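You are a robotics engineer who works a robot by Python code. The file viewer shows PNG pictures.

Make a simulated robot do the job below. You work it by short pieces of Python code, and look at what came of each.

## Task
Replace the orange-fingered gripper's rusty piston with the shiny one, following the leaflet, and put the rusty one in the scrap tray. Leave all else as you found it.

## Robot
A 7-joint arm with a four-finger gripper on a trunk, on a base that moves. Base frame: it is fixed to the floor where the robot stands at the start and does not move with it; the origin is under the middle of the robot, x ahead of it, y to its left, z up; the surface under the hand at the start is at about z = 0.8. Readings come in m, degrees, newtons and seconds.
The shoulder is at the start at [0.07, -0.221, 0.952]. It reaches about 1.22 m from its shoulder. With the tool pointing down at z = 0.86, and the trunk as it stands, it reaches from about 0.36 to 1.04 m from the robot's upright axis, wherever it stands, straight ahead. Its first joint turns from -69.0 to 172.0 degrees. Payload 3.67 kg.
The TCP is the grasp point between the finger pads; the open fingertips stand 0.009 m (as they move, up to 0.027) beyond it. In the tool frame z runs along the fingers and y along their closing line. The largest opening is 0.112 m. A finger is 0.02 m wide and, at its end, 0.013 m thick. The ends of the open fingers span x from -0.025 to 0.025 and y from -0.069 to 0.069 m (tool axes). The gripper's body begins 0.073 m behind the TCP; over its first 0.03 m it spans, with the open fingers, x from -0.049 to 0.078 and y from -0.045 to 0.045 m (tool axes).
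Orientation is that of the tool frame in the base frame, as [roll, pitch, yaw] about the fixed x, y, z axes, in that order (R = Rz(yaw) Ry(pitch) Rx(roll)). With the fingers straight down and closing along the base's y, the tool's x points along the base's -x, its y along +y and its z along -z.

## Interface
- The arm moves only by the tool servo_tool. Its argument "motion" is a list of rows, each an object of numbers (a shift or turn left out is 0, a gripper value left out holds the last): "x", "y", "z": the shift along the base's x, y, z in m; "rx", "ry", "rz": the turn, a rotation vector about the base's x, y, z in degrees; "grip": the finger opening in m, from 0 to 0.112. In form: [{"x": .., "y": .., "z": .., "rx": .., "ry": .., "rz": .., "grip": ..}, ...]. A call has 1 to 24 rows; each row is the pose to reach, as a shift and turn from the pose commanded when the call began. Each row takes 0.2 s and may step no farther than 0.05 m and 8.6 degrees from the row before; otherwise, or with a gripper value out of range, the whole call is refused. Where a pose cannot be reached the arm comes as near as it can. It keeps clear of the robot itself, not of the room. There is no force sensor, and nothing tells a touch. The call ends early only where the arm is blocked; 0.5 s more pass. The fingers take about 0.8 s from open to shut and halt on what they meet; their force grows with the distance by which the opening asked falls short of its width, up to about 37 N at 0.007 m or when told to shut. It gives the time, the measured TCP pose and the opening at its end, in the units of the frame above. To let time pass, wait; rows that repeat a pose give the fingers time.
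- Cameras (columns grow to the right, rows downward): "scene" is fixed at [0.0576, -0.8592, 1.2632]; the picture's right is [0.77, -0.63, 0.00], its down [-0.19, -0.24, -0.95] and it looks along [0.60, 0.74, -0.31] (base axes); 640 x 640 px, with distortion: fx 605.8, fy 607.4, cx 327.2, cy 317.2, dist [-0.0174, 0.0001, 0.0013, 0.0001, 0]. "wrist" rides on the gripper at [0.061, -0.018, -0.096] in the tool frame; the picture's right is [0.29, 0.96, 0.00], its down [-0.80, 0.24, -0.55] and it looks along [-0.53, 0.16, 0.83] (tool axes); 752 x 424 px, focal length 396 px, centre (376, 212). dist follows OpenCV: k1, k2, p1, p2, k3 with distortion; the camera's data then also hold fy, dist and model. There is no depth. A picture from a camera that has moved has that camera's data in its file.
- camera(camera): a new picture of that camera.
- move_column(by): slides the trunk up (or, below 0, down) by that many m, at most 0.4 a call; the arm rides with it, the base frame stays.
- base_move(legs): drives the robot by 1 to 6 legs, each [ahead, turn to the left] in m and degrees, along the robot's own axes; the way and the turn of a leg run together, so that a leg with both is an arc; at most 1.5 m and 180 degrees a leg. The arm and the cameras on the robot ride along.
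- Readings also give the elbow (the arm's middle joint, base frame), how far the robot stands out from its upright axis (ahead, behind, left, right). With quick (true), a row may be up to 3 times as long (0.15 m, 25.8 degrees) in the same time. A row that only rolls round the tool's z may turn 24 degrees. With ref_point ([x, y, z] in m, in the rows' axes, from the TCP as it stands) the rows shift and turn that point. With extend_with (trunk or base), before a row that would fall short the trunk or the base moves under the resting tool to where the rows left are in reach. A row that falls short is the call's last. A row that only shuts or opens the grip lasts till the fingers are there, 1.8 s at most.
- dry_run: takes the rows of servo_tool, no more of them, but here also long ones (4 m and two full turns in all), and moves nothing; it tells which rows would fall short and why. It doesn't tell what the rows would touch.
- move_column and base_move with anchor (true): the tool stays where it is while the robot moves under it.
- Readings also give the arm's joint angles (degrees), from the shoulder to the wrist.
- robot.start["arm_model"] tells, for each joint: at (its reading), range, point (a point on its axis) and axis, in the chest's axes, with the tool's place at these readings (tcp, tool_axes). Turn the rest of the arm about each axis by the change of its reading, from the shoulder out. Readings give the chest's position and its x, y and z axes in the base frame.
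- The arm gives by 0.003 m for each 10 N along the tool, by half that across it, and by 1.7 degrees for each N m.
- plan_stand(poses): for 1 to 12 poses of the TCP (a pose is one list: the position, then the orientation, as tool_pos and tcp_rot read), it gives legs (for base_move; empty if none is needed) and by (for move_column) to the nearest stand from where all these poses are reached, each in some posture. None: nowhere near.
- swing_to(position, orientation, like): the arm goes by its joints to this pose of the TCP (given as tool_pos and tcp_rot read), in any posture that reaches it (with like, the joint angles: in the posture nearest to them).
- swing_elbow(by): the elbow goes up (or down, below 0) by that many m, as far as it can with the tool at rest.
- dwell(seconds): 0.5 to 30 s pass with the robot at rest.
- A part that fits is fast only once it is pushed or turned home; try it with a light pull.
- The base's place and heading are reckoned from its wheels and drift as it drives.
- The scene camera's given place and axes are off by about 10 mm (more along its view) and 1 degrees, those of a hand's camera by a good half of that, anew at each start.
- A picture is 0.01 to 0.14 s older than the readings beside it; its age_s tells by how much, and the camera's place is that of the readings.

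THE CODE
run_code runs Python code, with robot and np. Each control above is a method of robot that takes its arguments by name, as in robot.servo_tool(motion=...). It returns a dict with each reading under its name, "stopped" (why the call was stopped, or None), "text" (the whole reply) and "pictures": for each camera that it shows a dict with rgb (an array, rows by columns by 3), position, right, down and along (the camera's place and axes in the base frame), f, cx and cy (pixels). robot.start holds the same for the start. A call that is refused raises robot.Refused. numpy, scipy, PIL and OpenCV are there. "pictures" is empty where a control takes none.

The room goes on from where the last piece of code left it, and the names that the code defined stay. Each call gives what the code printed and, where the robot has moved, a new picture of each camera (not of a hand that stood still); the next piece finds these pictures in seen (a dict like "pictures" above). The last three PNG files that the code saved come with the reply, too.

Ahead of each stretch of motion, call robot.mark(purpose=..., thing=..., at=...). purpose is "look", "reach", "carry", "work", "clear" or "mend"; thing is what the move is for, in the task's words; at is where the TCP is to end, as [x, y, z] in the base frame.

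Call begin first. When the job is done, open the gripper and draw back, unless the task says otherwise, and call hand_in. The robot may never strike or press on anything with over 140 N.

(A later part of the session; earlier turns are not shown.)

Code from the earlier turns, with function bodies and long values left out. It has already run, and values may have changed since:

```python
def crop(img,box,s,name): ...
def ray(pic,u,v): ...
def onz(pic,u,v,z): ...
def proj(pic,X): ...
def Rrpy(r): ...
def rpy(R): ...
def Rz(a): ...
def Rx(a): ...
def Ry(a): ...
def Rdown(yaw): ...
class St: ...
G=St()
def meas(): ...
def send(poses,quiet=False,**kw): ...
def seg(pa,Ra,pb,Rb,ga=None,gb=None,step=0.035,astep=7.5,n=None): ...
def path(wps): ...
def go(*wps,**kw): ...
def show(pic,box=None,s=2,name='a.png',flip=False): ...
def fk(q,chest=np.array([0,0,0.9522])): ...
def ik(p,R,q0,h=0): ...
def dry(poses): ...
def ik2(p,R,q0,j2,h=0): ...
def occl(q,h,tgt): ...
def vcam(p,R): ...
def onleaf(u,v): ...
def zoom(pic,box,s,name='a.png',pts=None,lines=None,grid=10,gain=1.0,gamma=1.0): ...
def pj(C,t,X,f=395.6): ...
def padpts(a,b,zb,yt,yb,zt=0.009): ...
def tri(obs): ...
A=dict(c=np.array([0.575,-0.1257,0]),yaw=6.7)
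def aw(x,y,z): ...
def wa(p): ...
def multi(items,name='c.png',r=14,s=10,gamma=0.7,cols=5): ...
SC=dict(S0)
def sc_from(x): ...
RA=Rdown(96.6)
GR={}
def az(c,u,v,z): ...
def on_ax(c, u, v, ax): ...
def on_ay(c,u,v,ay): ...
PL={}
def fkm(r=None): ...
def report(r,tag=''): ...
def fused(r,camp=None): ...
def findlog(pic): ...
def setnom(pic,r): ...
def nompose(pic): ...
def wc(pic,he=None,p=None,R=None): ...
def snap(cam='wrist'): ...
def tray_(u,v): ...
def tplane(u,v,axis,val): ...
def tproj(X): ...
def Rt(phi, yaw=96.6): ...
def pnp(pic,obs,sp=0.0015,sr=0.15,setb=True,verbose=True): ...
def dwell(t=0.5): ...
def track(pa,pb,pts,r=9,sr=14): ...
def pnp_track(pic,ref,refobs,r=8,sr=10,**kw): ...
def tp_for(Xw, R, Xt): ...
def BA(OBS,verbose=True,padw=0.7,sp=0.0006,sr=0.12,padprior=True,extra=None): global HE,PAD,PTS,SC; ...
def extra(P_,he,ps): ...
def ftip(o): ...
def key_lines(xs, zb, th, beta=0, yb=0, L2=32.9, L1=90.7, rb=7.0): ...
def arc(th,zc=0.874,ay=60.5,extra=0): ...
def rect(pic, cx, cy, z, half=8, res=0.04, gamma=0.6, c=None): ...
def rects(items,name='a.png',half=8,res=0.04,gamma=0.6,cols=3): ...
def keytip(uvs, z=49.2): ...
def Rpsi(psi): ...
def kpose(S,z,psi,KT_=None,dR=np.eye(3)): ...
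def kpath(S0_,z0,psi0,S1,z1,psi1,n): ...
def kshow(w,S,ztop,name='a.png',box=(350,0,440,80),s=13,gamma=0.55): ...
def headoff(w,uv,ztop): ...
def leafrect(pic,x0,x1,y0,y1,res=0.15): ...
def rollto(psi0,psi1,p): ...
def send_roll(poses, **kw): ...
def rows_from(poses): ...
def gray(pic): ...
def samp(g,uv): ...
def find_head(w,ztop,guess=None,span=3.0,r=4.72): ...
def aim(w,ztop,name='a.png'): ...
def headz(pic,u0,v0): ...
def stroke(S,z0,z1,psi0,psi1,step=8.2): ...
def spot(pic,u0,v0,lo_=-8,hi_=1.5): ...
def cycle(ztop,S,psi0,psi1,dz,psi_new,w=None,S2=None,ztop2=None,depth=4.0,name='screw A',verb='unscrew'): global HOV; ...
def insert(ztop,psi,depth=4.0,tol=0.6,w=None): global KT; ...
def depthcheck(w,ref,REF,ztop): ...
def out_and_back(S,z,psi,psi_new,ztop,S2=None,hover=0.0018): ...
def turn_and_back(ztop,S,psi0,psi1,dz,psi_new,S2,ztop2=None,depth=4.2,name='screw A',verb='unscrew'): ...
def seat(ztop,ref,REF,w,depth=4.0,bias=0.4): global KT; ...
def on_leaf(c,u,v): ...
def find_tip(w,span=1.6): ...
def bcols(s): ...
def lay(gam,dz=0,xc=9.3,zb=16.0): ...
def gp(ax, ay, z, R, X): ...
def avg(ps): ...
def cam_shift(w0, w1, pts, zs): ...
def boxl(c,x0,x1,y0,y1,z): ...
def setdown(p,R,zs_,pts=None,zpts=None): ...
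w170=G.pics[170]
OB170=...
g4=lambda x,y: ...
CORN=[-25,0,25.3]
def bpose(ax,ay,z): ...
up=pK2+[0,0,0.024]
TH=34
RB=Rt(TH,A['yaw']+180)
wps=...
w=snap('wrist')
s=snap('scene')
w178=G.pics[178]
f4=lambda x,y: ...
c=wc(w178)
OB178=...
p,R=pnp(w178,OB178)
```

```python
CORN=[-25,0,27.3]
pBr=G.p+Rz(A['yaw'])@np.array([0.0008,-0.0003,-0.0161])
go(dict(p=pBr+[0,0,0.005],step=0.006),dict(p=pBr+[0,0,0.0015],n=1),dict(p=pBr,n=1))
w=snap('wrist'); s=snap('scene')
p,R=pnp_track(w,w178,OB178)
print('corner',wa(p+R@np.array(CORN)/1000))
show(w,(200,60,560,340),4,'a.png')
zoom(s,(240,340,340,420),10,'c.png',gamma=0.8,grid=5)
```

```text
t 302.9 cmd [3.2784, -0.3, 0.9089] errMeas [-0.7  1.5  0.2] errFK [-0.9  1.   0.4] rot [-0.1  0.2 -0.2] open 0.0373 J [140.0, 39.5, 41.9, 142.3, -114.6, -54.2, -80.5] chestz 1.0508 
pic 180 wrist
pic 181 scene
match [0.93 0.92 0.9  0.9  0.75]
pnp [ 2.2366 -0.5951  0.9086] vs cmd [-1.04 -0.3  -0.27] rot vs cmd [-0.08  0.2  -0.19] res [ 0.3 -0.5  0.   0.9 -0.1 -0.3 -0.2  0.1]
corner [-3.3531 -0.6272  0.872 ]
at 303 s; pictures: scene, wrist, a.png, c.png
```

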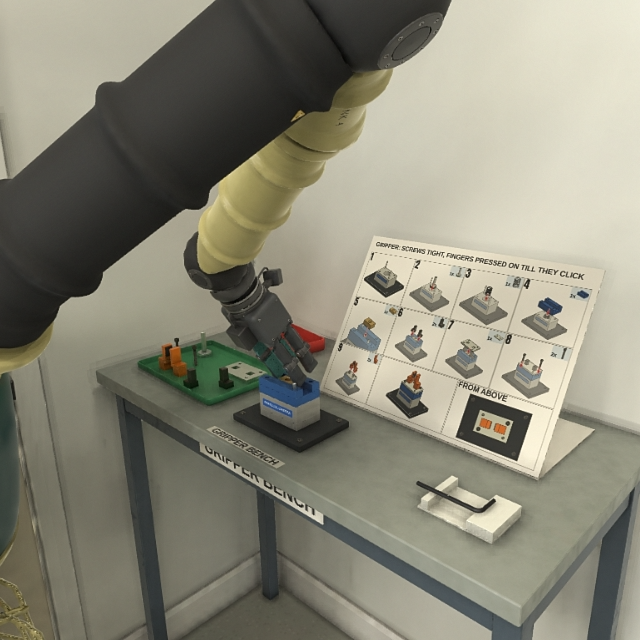

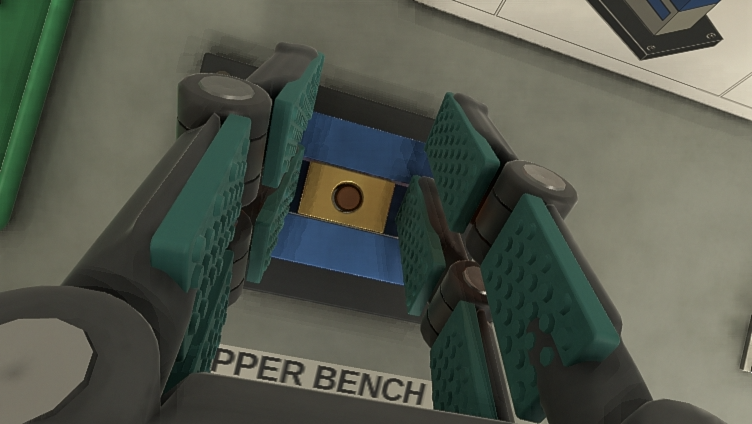

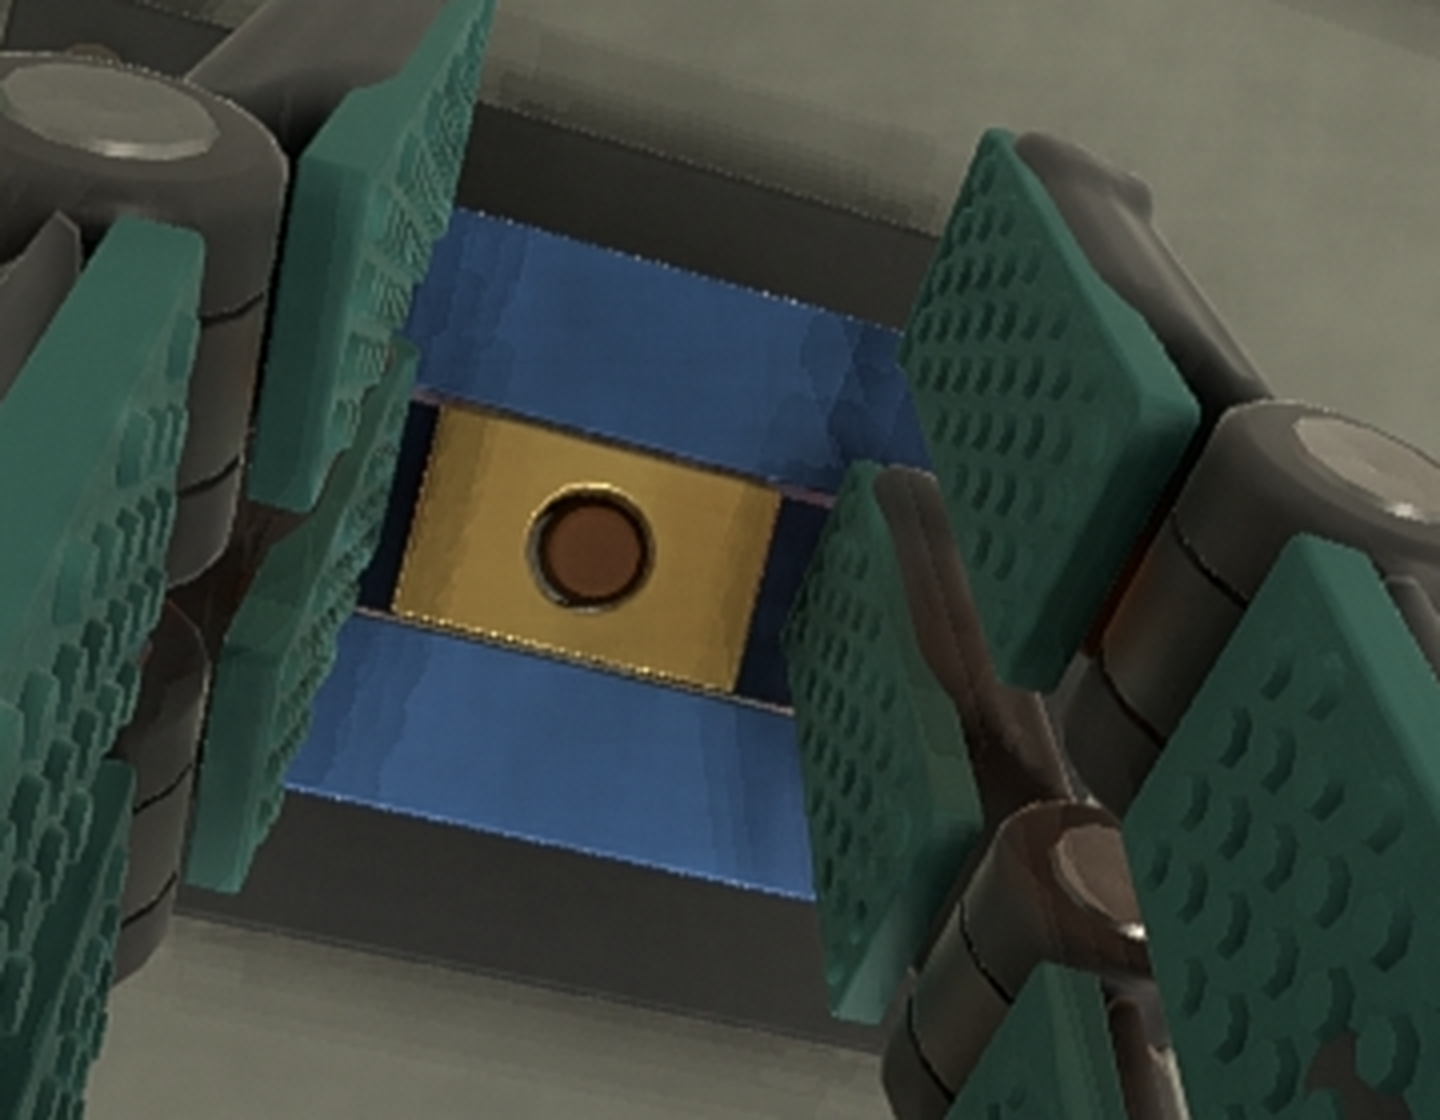

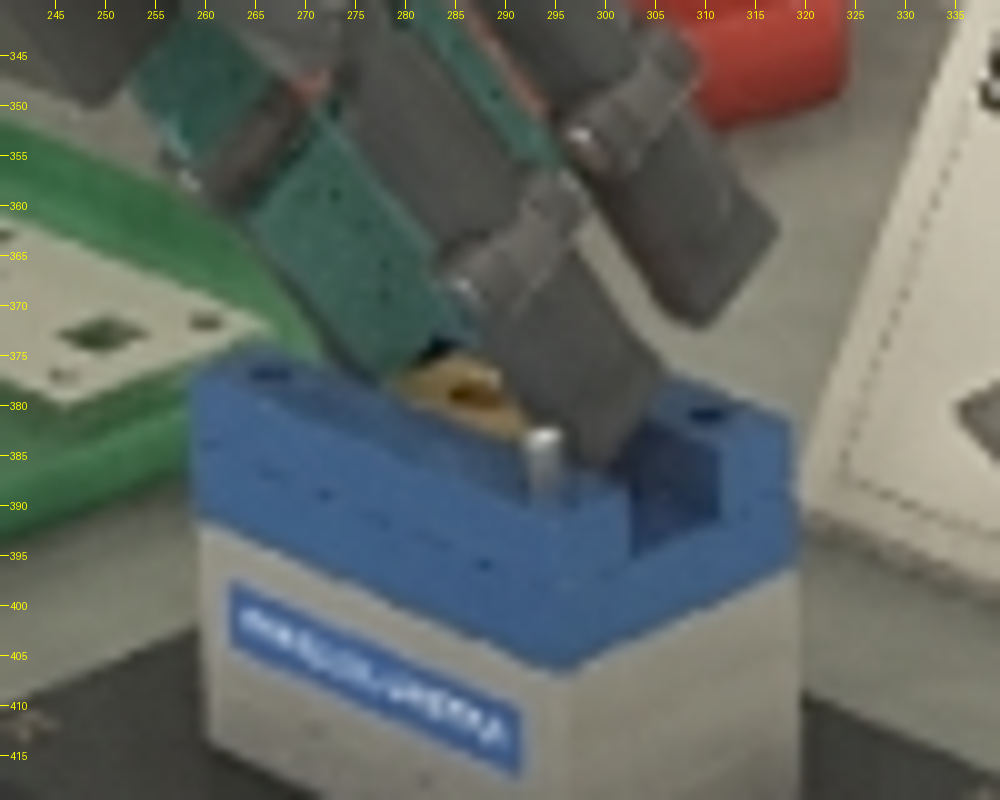

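```python
pBr=pBr+Rz(A['yaw'])@np.array([0.0,0.0004,0])
go(dict(p=pBr,g=0.024,n=1)); GR['br']=pBr.copy()
wb1=snap('wrist')
robot.mark(purpose='carry',thing='brass block',at=bpose(20,-225,0.805).tolist())
go(dict(p=pBr+[0,0,0.006],step=0.002))
w=snap('wrist'); s=snap('scene')
show(wb1,(250,110,450,290),5,'a.png');show(w,(250,110,450,290),5,'b.png')
zoom(s,(240,340,340,420),10,'c.png',gamma=0.8,grid=5)
bp=[(309,161),(394,183),(383,233),(298,212),(347,196)]
print(track(wb1,w,bp,7,6)-np.c_[bp,np.zeros(5)])
```

```text
t 303.8 cmd [3.2784, 0.1, 0.9089] errMeas [-0.9  0.7  0.8] errFK [-0.9  1.9  1.6] rot [-0.   0.1 -0.1] open 0.0306 J [140.1, 39.4, 42.0, 142.3, -114.5, -54.1, -80.5] chestz 1.0507 
pic 182 wrist
 t 304.8 cmd [3.2784, 0.1, 0.9149] errMeas [-0.8  0.9  0.4] errFK [-0.2  1.4  0.6] rot [-0.2  0.2  0. ] open 0.0306 J [140.8, 39.4, 42.0, 142.1, -113.4, -53.9, -81.4] chestz 1.0507 
pic 183 wrist
pic 184 scene
[[ 0.1979  0.0135  0.7995]
 [-6.      0.8747  0.6919]
 [-0.8158  2.1329  0.6959]
 [ 0.0753 -0.0834  0.7035]
 [-1.0051  2.6532  0.749 ]]
at 305 s; pictures: scene, wrist, a.png, b.png, c.png
```

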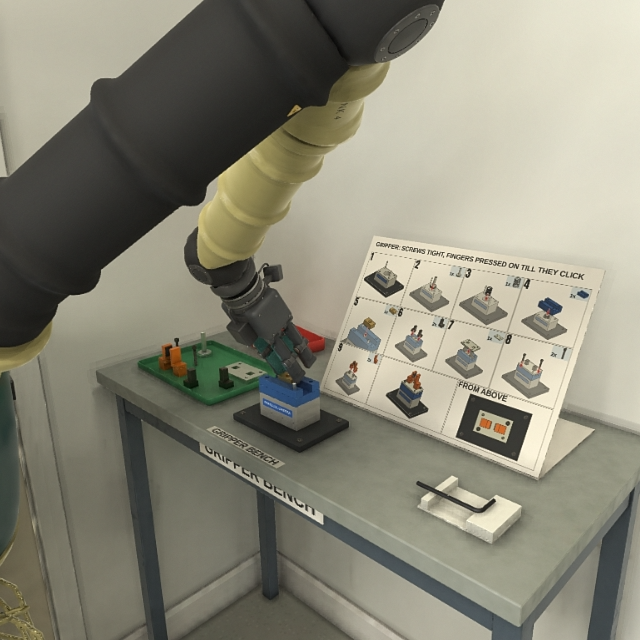

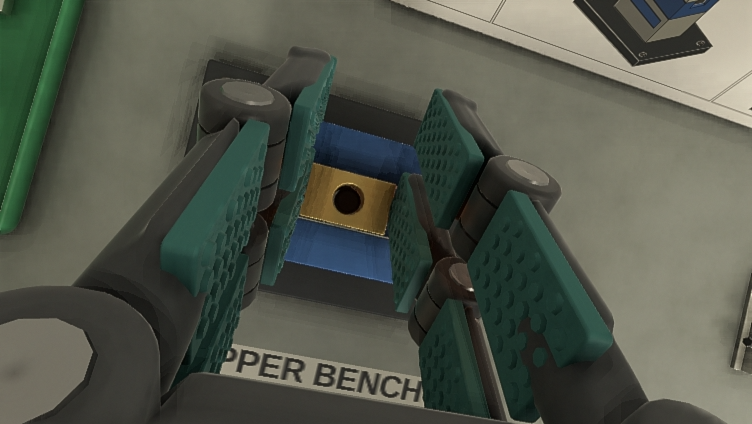

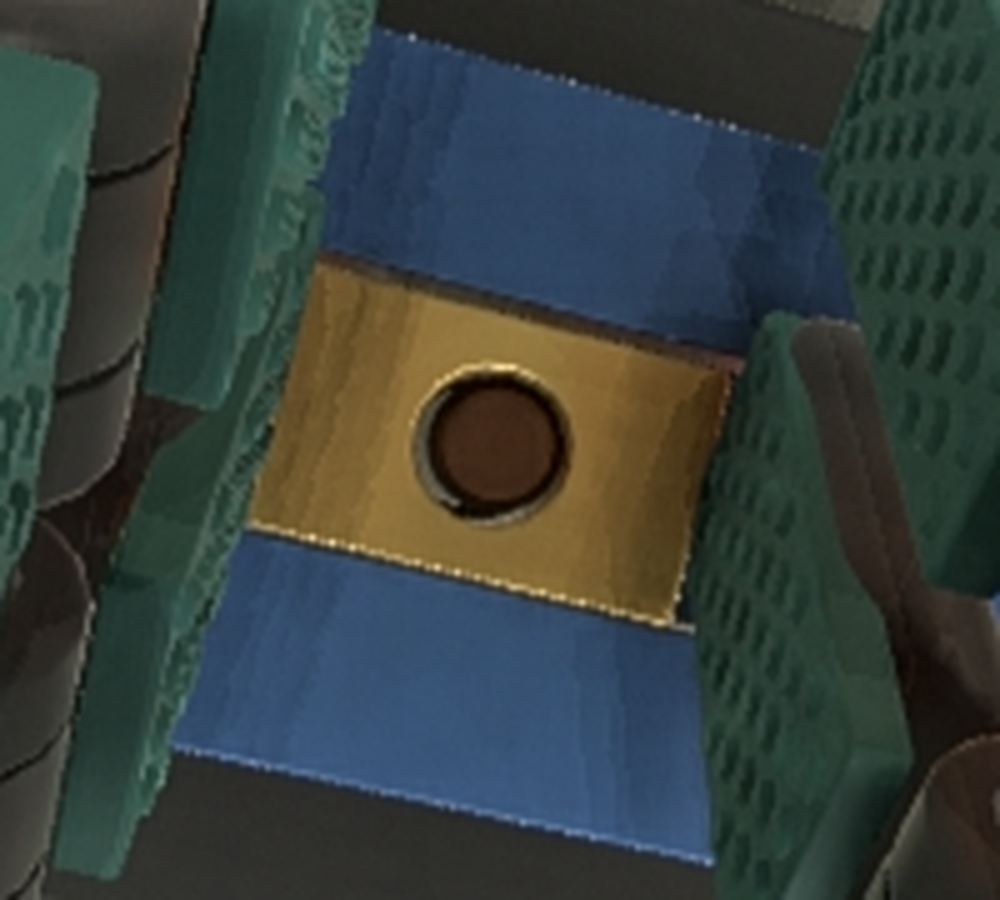

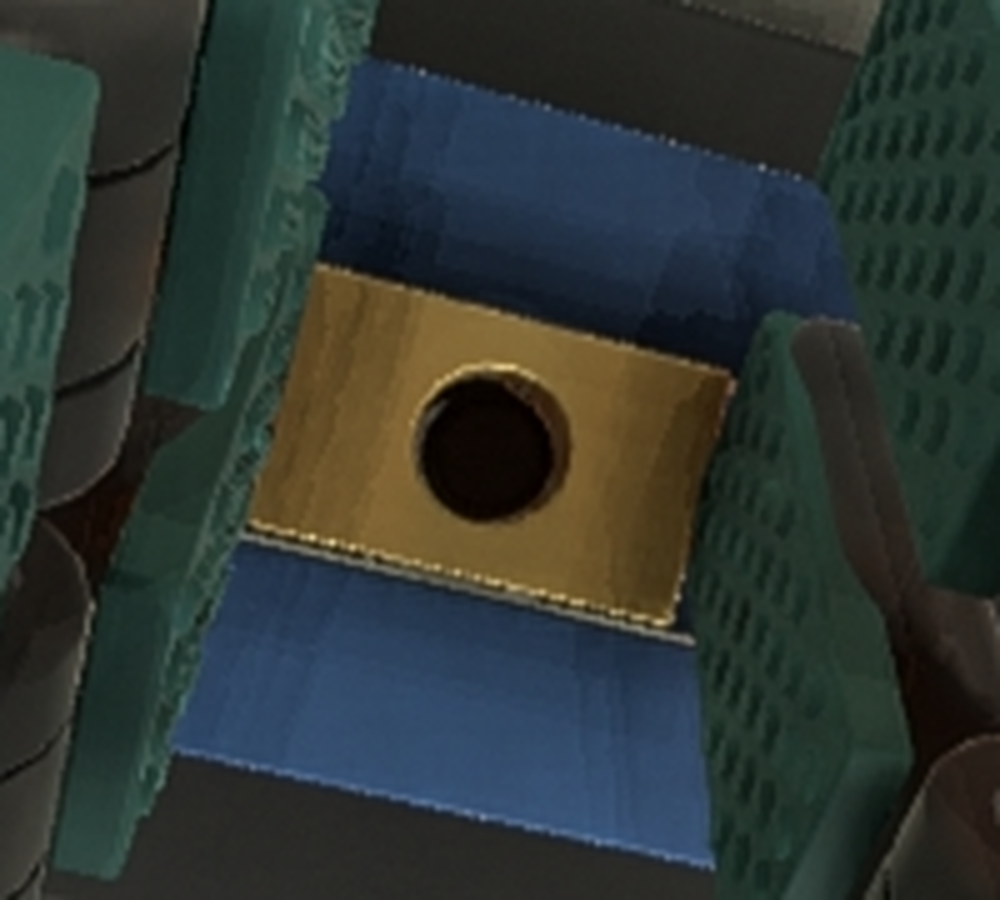

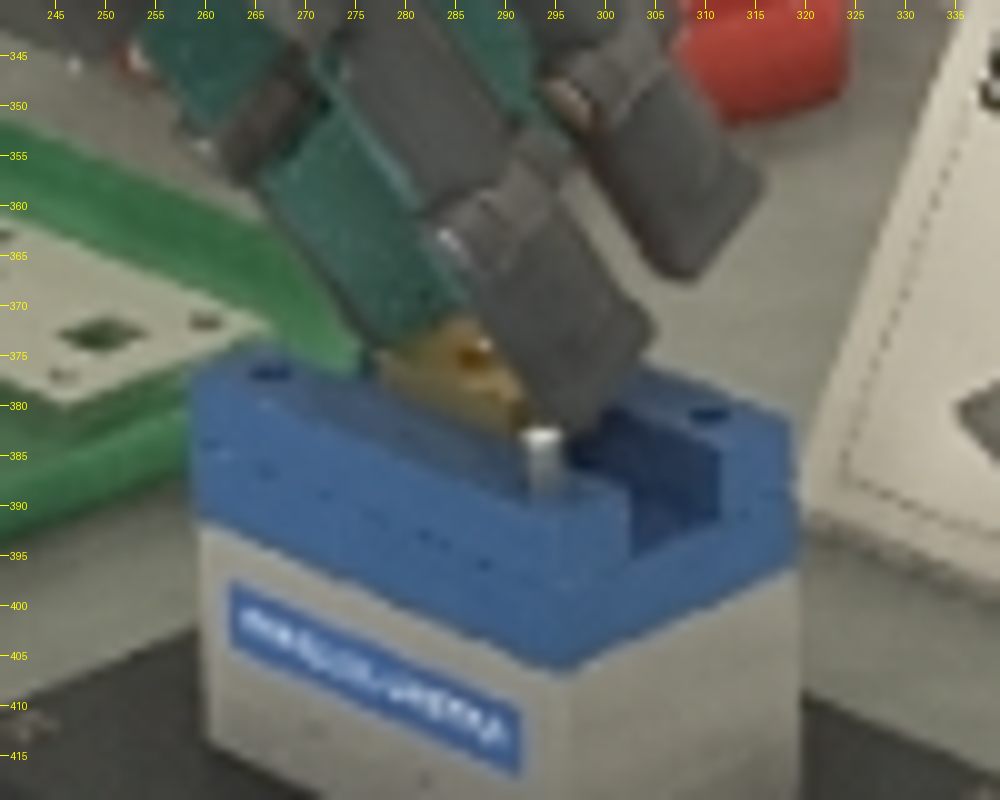

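```python
go(dict(p=pBr+[0,0,0.014],step=0.004))
wb2=snap('wrist')
dz=0.8006-0.868
pBr2=pBr+Rz(A['yaw'])@np.array([0.025,-0.215,dz])
robot.mark(purpose='carry',thing='brass block',at=pBr2.tolist())
Ad=lambda x,y,z: Rz(A['yaw'])@np.array([x,y,z])/1000
wps=[dict(p=pBr+Ad(0,0,26),n=1),dict(p=pBr+Ad(2,-20,34),n=1),dict(p=pBr+Ad(10,-90,28),step=0.036),dict(p=pBr2+Ad(-2,18,45),step=0.04),dict(p=pBr2+Ad(0,0,18),step=0.02),dict(p=pBr2+Ad(0,0,7),n=1),dict(p=pBr2+Ad(0,0,3),n=1),dict(p=pBr2+Ad(0,0,1),n=1),dict(p=pBr2+Ad(0,0,-0.8),n=1)]
print(dry(path(wps))['text'][:0])
go(*wps)
w=snap('wrist'); s=snap('scene')
show(wb2,(250,110,450,290),5,'a.png');show(w,(250,110,450,290),5,'b.png')
zoom(s,(330,410,430,490),10,'c.png',gamma=0.8,grid=5)
```

```text
t 305.5 cmd [3.2784, 0.1, 0.9229] errMeas [-0.3 -0.9 -0.5] errFK [-0.9 -0.2  0.5] rot [-0.   0.2 -0.1] open 0.0306 J [141.9, 39.8, 42.0, 142.1, -112.1, -53.7, -82.3] chestz 1.0507 
pic 185 wrist
every row is in reach

 t 308.3 cmd [28.2784, -214.9, 0.8407] errMeas [ 0.3 -0.4  2. ] errFK [ 0.2 -0.2  3.5] rot [-0.   0.  -0.1] open 0.0306 J [146.6, 66.0, 21.3, 134.8, -119.9, -47.5, -111.9] chestz 1.0511 
pic 186 wrist
pic 187 scene
at 308 s; pictures: scene, wrist, a.png, b.png, c.png
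```

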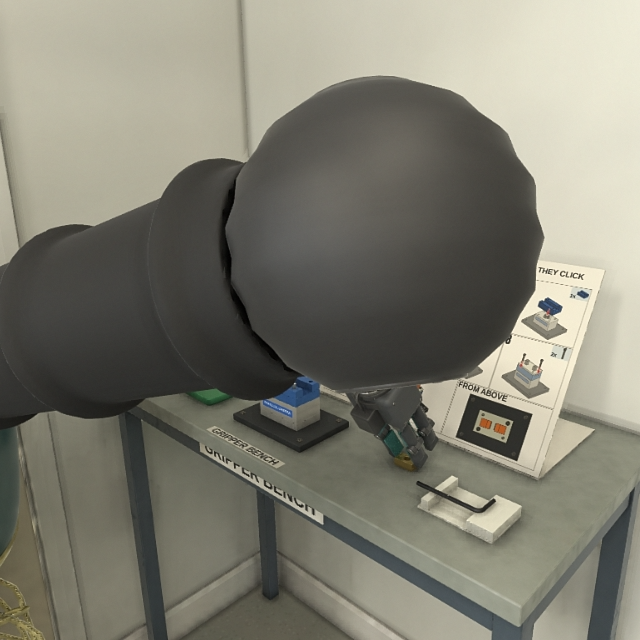

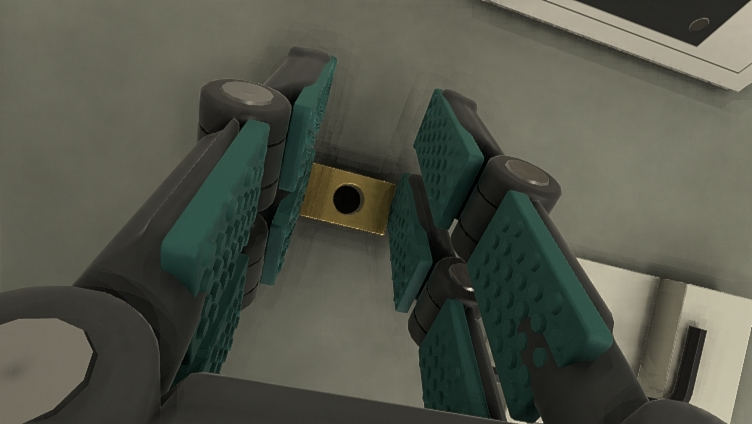

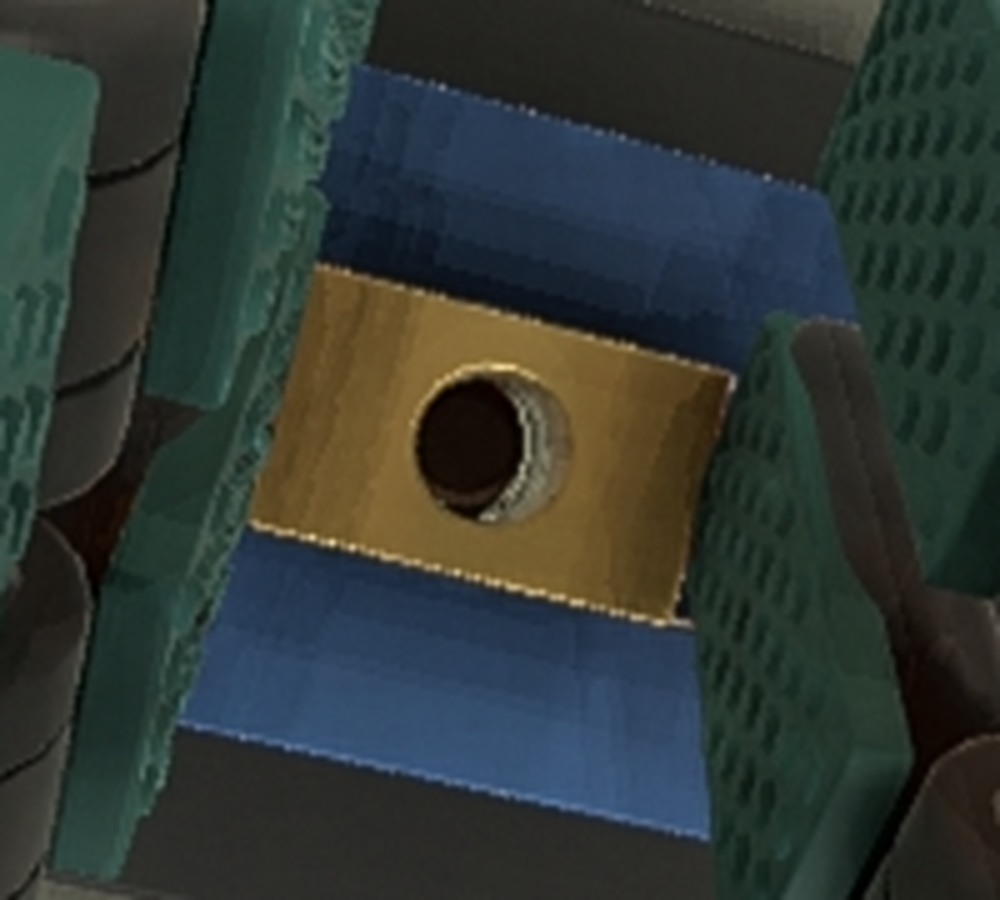

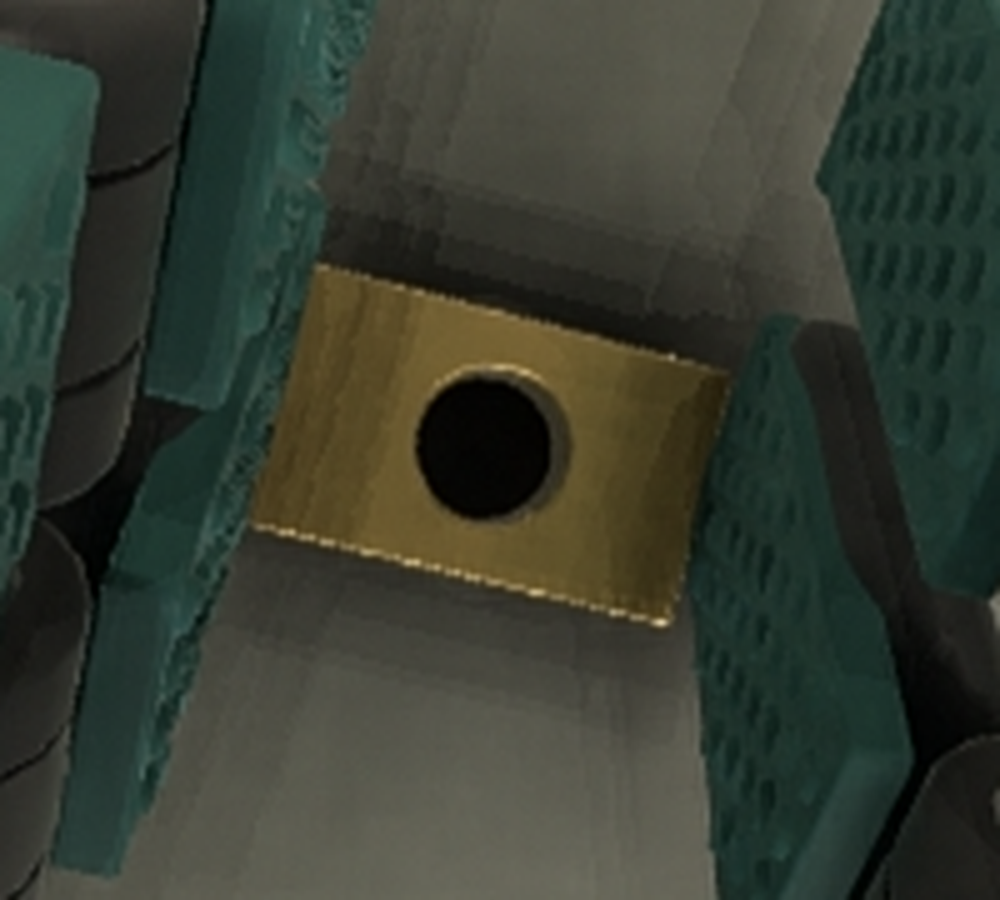

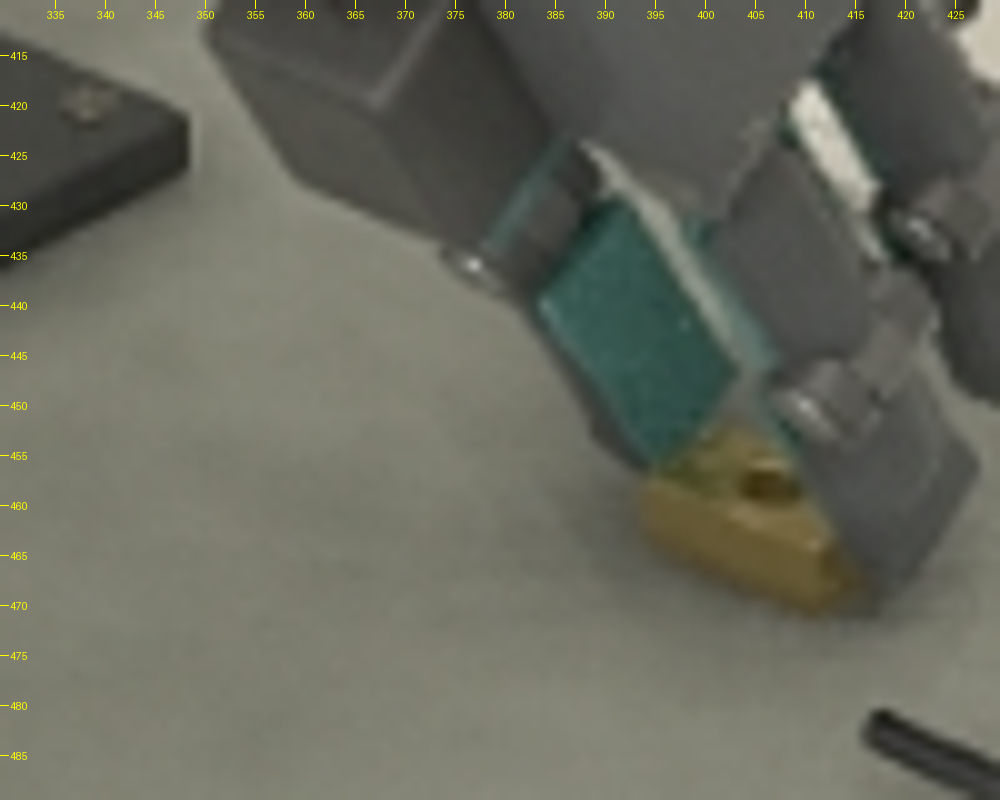

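```python
pBr2=pBr2+Ad(0,0,0.8); PL['br']=pBr2.copy()
robot.mark(purpose='clear',thing='brass block',at=(pBr2+[0,0,0.03]).tolist())
go(dict(p=pBr2,n=1),dict(p=pBr2,g=0.039,n=1))
wb3=snap('wrist')
go(dict(p=pBr2+[0,0,0.016],step=0.008),quiet=True)
pH=aw(0.3,0,0.887)
robot.mark(purpose='reach',thing='blue housing',at=pH.tolist())
wps=[dict(p=pBr2+Ad(-2,10,55),R=Rt(31,A['yaw']+174),n=1),dict(p=aw(14,-120,0.945),R=Rt(20,A['yaw']+140),astep=8.3,g=0.068),dict(p=aw(2,-10,0.945),R=Rt(2,A['yaw']+96),astep=8.3),dict(p=aw(0.3,0,0.932),R=RA,astep=8),dict(p=aw(0.3,0,0.920),step=0.006)]
print(dry(path(wps))['text'][:0])
go(*wps)
w=snap('wrist'); s=snap('scene')
pnp_track(w,w170,OB170)
show(w,(200,0,600,300),4,'a.png'); show(wb3,(250,110,450,290),5,'b.png')
```

```text
t 309.0 cmd [28.2784, -214.9, 0.8423] errMeas [ 0.8 -0.4 -0.3] errFK [-0.7  0.7  0.2] rot [-0.   0.1 -0.1] open 0.0388 J [146.4, 65.9, 21.3, 134.9, -120.1, -47.5, -111.6] chestz 1.0508 
pic 188 wrist
every row is in reach

 t 313.4 cmd [0.3, 0.0, 0.92] errMeas [ 0.3 -1.3 -1.5] errFK [-1.3 -0.5 -0.9] rot [-0.2 -0.  -0.2] open 0.0678 J [142.1, 33.0, 39.8, 126.2, -60.1, -56.8, -31.7] chestz 1.0519 
pic 189 wrist
pic 190 scene
match [0.91 0.72 0.98 0.95 0.99 0.99 0.79 0.94 0.61 0.91]
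pnp [-0.954  -1.3659  0.9215] vs cmd [-1.25 -1.37  1.46] rot vs cmd [-0.01  0.05 -0.47] res [ 0.1 -1.1 -0.3  0.7 -0.6  0.2  0.6  1.  -1.4  0.5  2.6 -9.  -0.5  0.4  0.4 -0.3]
at 313 s; pictures: scene, wrist, a.png, b.png
```

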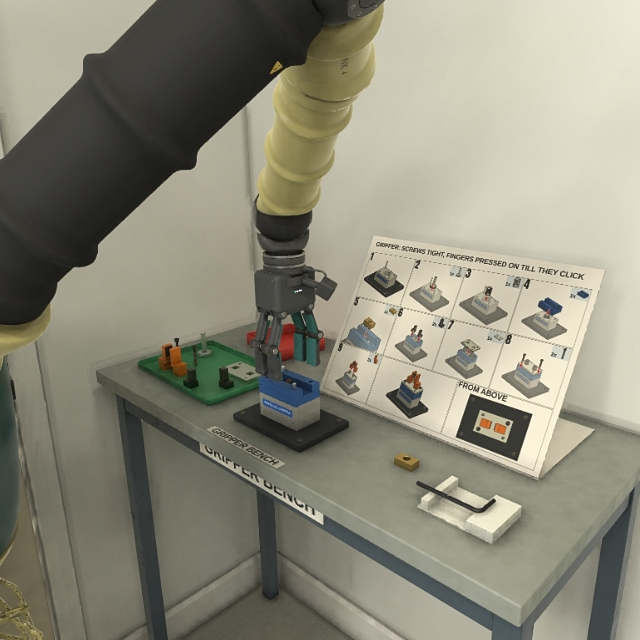

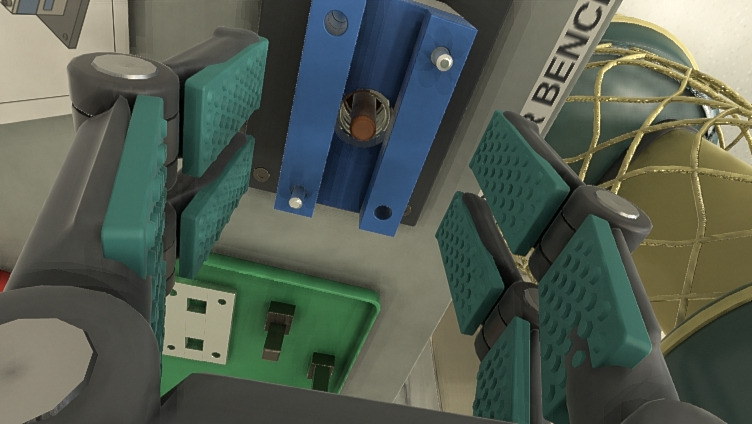

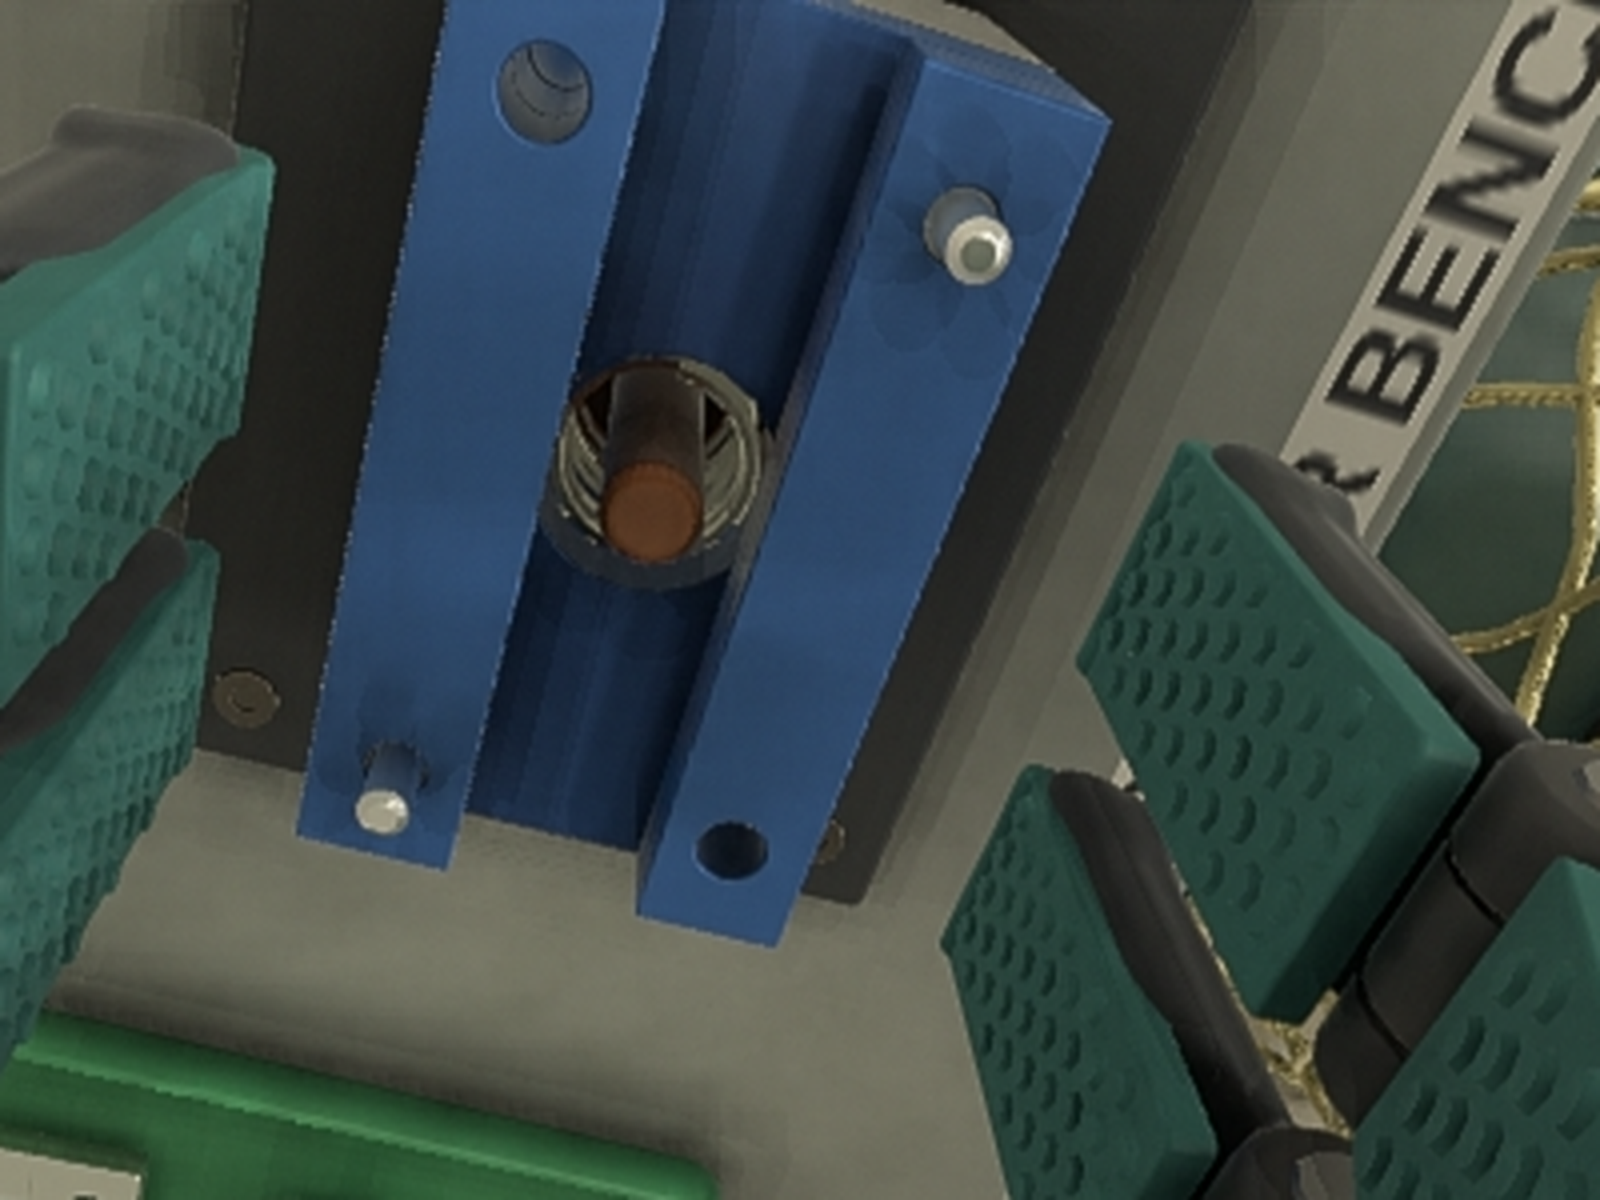

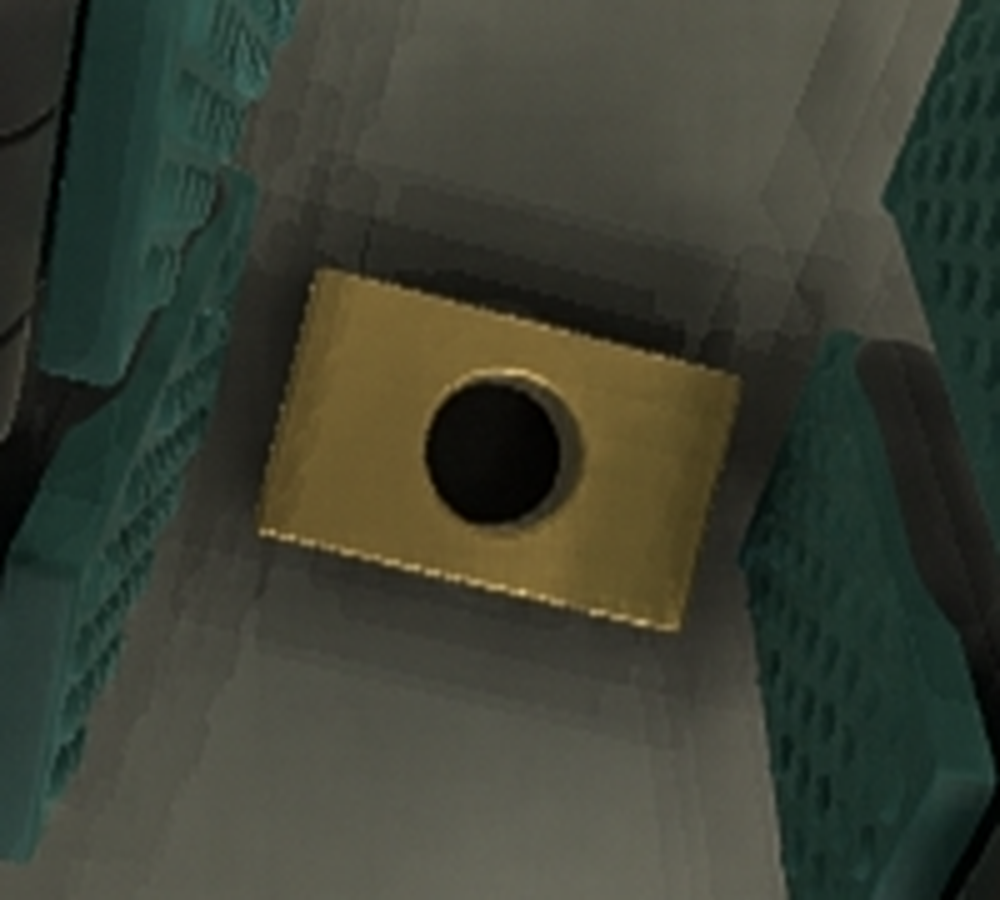

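```python
w189=G.pics[189]
f4=lambda x,y:((x/4+200-0.5),(y/4-0.5))
OB189=[('dowelL',f4(381,810)),('dowelR',f4(978,251)),(aw(-26,43,0.879),f4(776,946)),(aw(26,43,0.879),f4(297,835)),(aw(-26,-43,0.879),f4(1111,121)),(aw(10,43,0.879),f4(446,869)),(aw(-10,43,0.879),f4(637,912)),(aw(17.6,-32,0.879),f4(542,91)),(aw(-17.6,32,0.879),f4(731,850)),('boltBL',f4(244,698)),('plFL',f4(857,906))]
pnp(w189,OB189)
pH=aw(0.4,0.3,0.887)
go(dict(p=pH+[0,0,0.006],step=0.014),dict(p=pH,step=0.003))
wh0=snap('wrist'); 
go(dict(p=pH,g=0.044,n=1)); GR['hs']=pH.copy()
wh1=snap('wrist')
robot.mark(purpose='carry',thing='blue housing',at=aw(15,-137,0.835).tolist())
go(dict(p=pH+[0,0,0.008],step=0.002))
w=snap('wrist'); s=snap('scene')
show(wh1,(200,0,600,330),3,'a.png');show(w,(200,0,600,330),3,'b.png')
zoom(s,(240,340,340,430),10,'c.png',gamma=0.8,grid=5)
```

```text
pnp [-0.8932 -0.3516  0.9206] vs cmd [-1.19 -0.35  0.6 ] rot vs cmd [-0.27  0.01 -0.17] res [ 0.5 -1.2 -1.5 -0.4  0.   0.7 -0.6  0.1  0.7 -0.2  0.5  0.6 -1.   0.8  0.3  0.6  0.2 -0.1  0.1 -0.4  0.  -1. ]
 t 314.6 cmd [0.4, 0.3, 0.887] errMeas [-2.4 -1.2 -0.2] errFK [-2.2  0.8 -0.1] rot [-0.2 -0.  -0.1] open 0.0678 J [139.7, 31.9, 38.5, 126.9, -63.2, -53.8, -29.7] chestz 1.0508 
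pic 191 wrist
 t 315.1 cmd [0.4, 0.3, 0.887] errMeas [-1.  -0.4 -0.3] errFK [-0.6  1.   1.1] rot [-0.2 -0.1 -0.1] open 0.0519 J [139.7, 31.9, 38.6, 126.7, -63.1, -53.9, -29.8] chestz 1.0509 
pic 192 wrist
 t 316.4 cmd [0.4, 0.3, 0.895] errMeas [-1.6 -0.7  0.2] errFK [-0.5  1.1  1. ] rot [-0.1  0.  -0.2] open 0.0519 J [140.3, 32.1, 38.9, 126.5, -62.1, -54.6, -30.4] chestz 1.0508 
pic 193 wrist
pic 194 scene
at 316 s; pictures: scene, wrist, a.png, b.png, c.png
```

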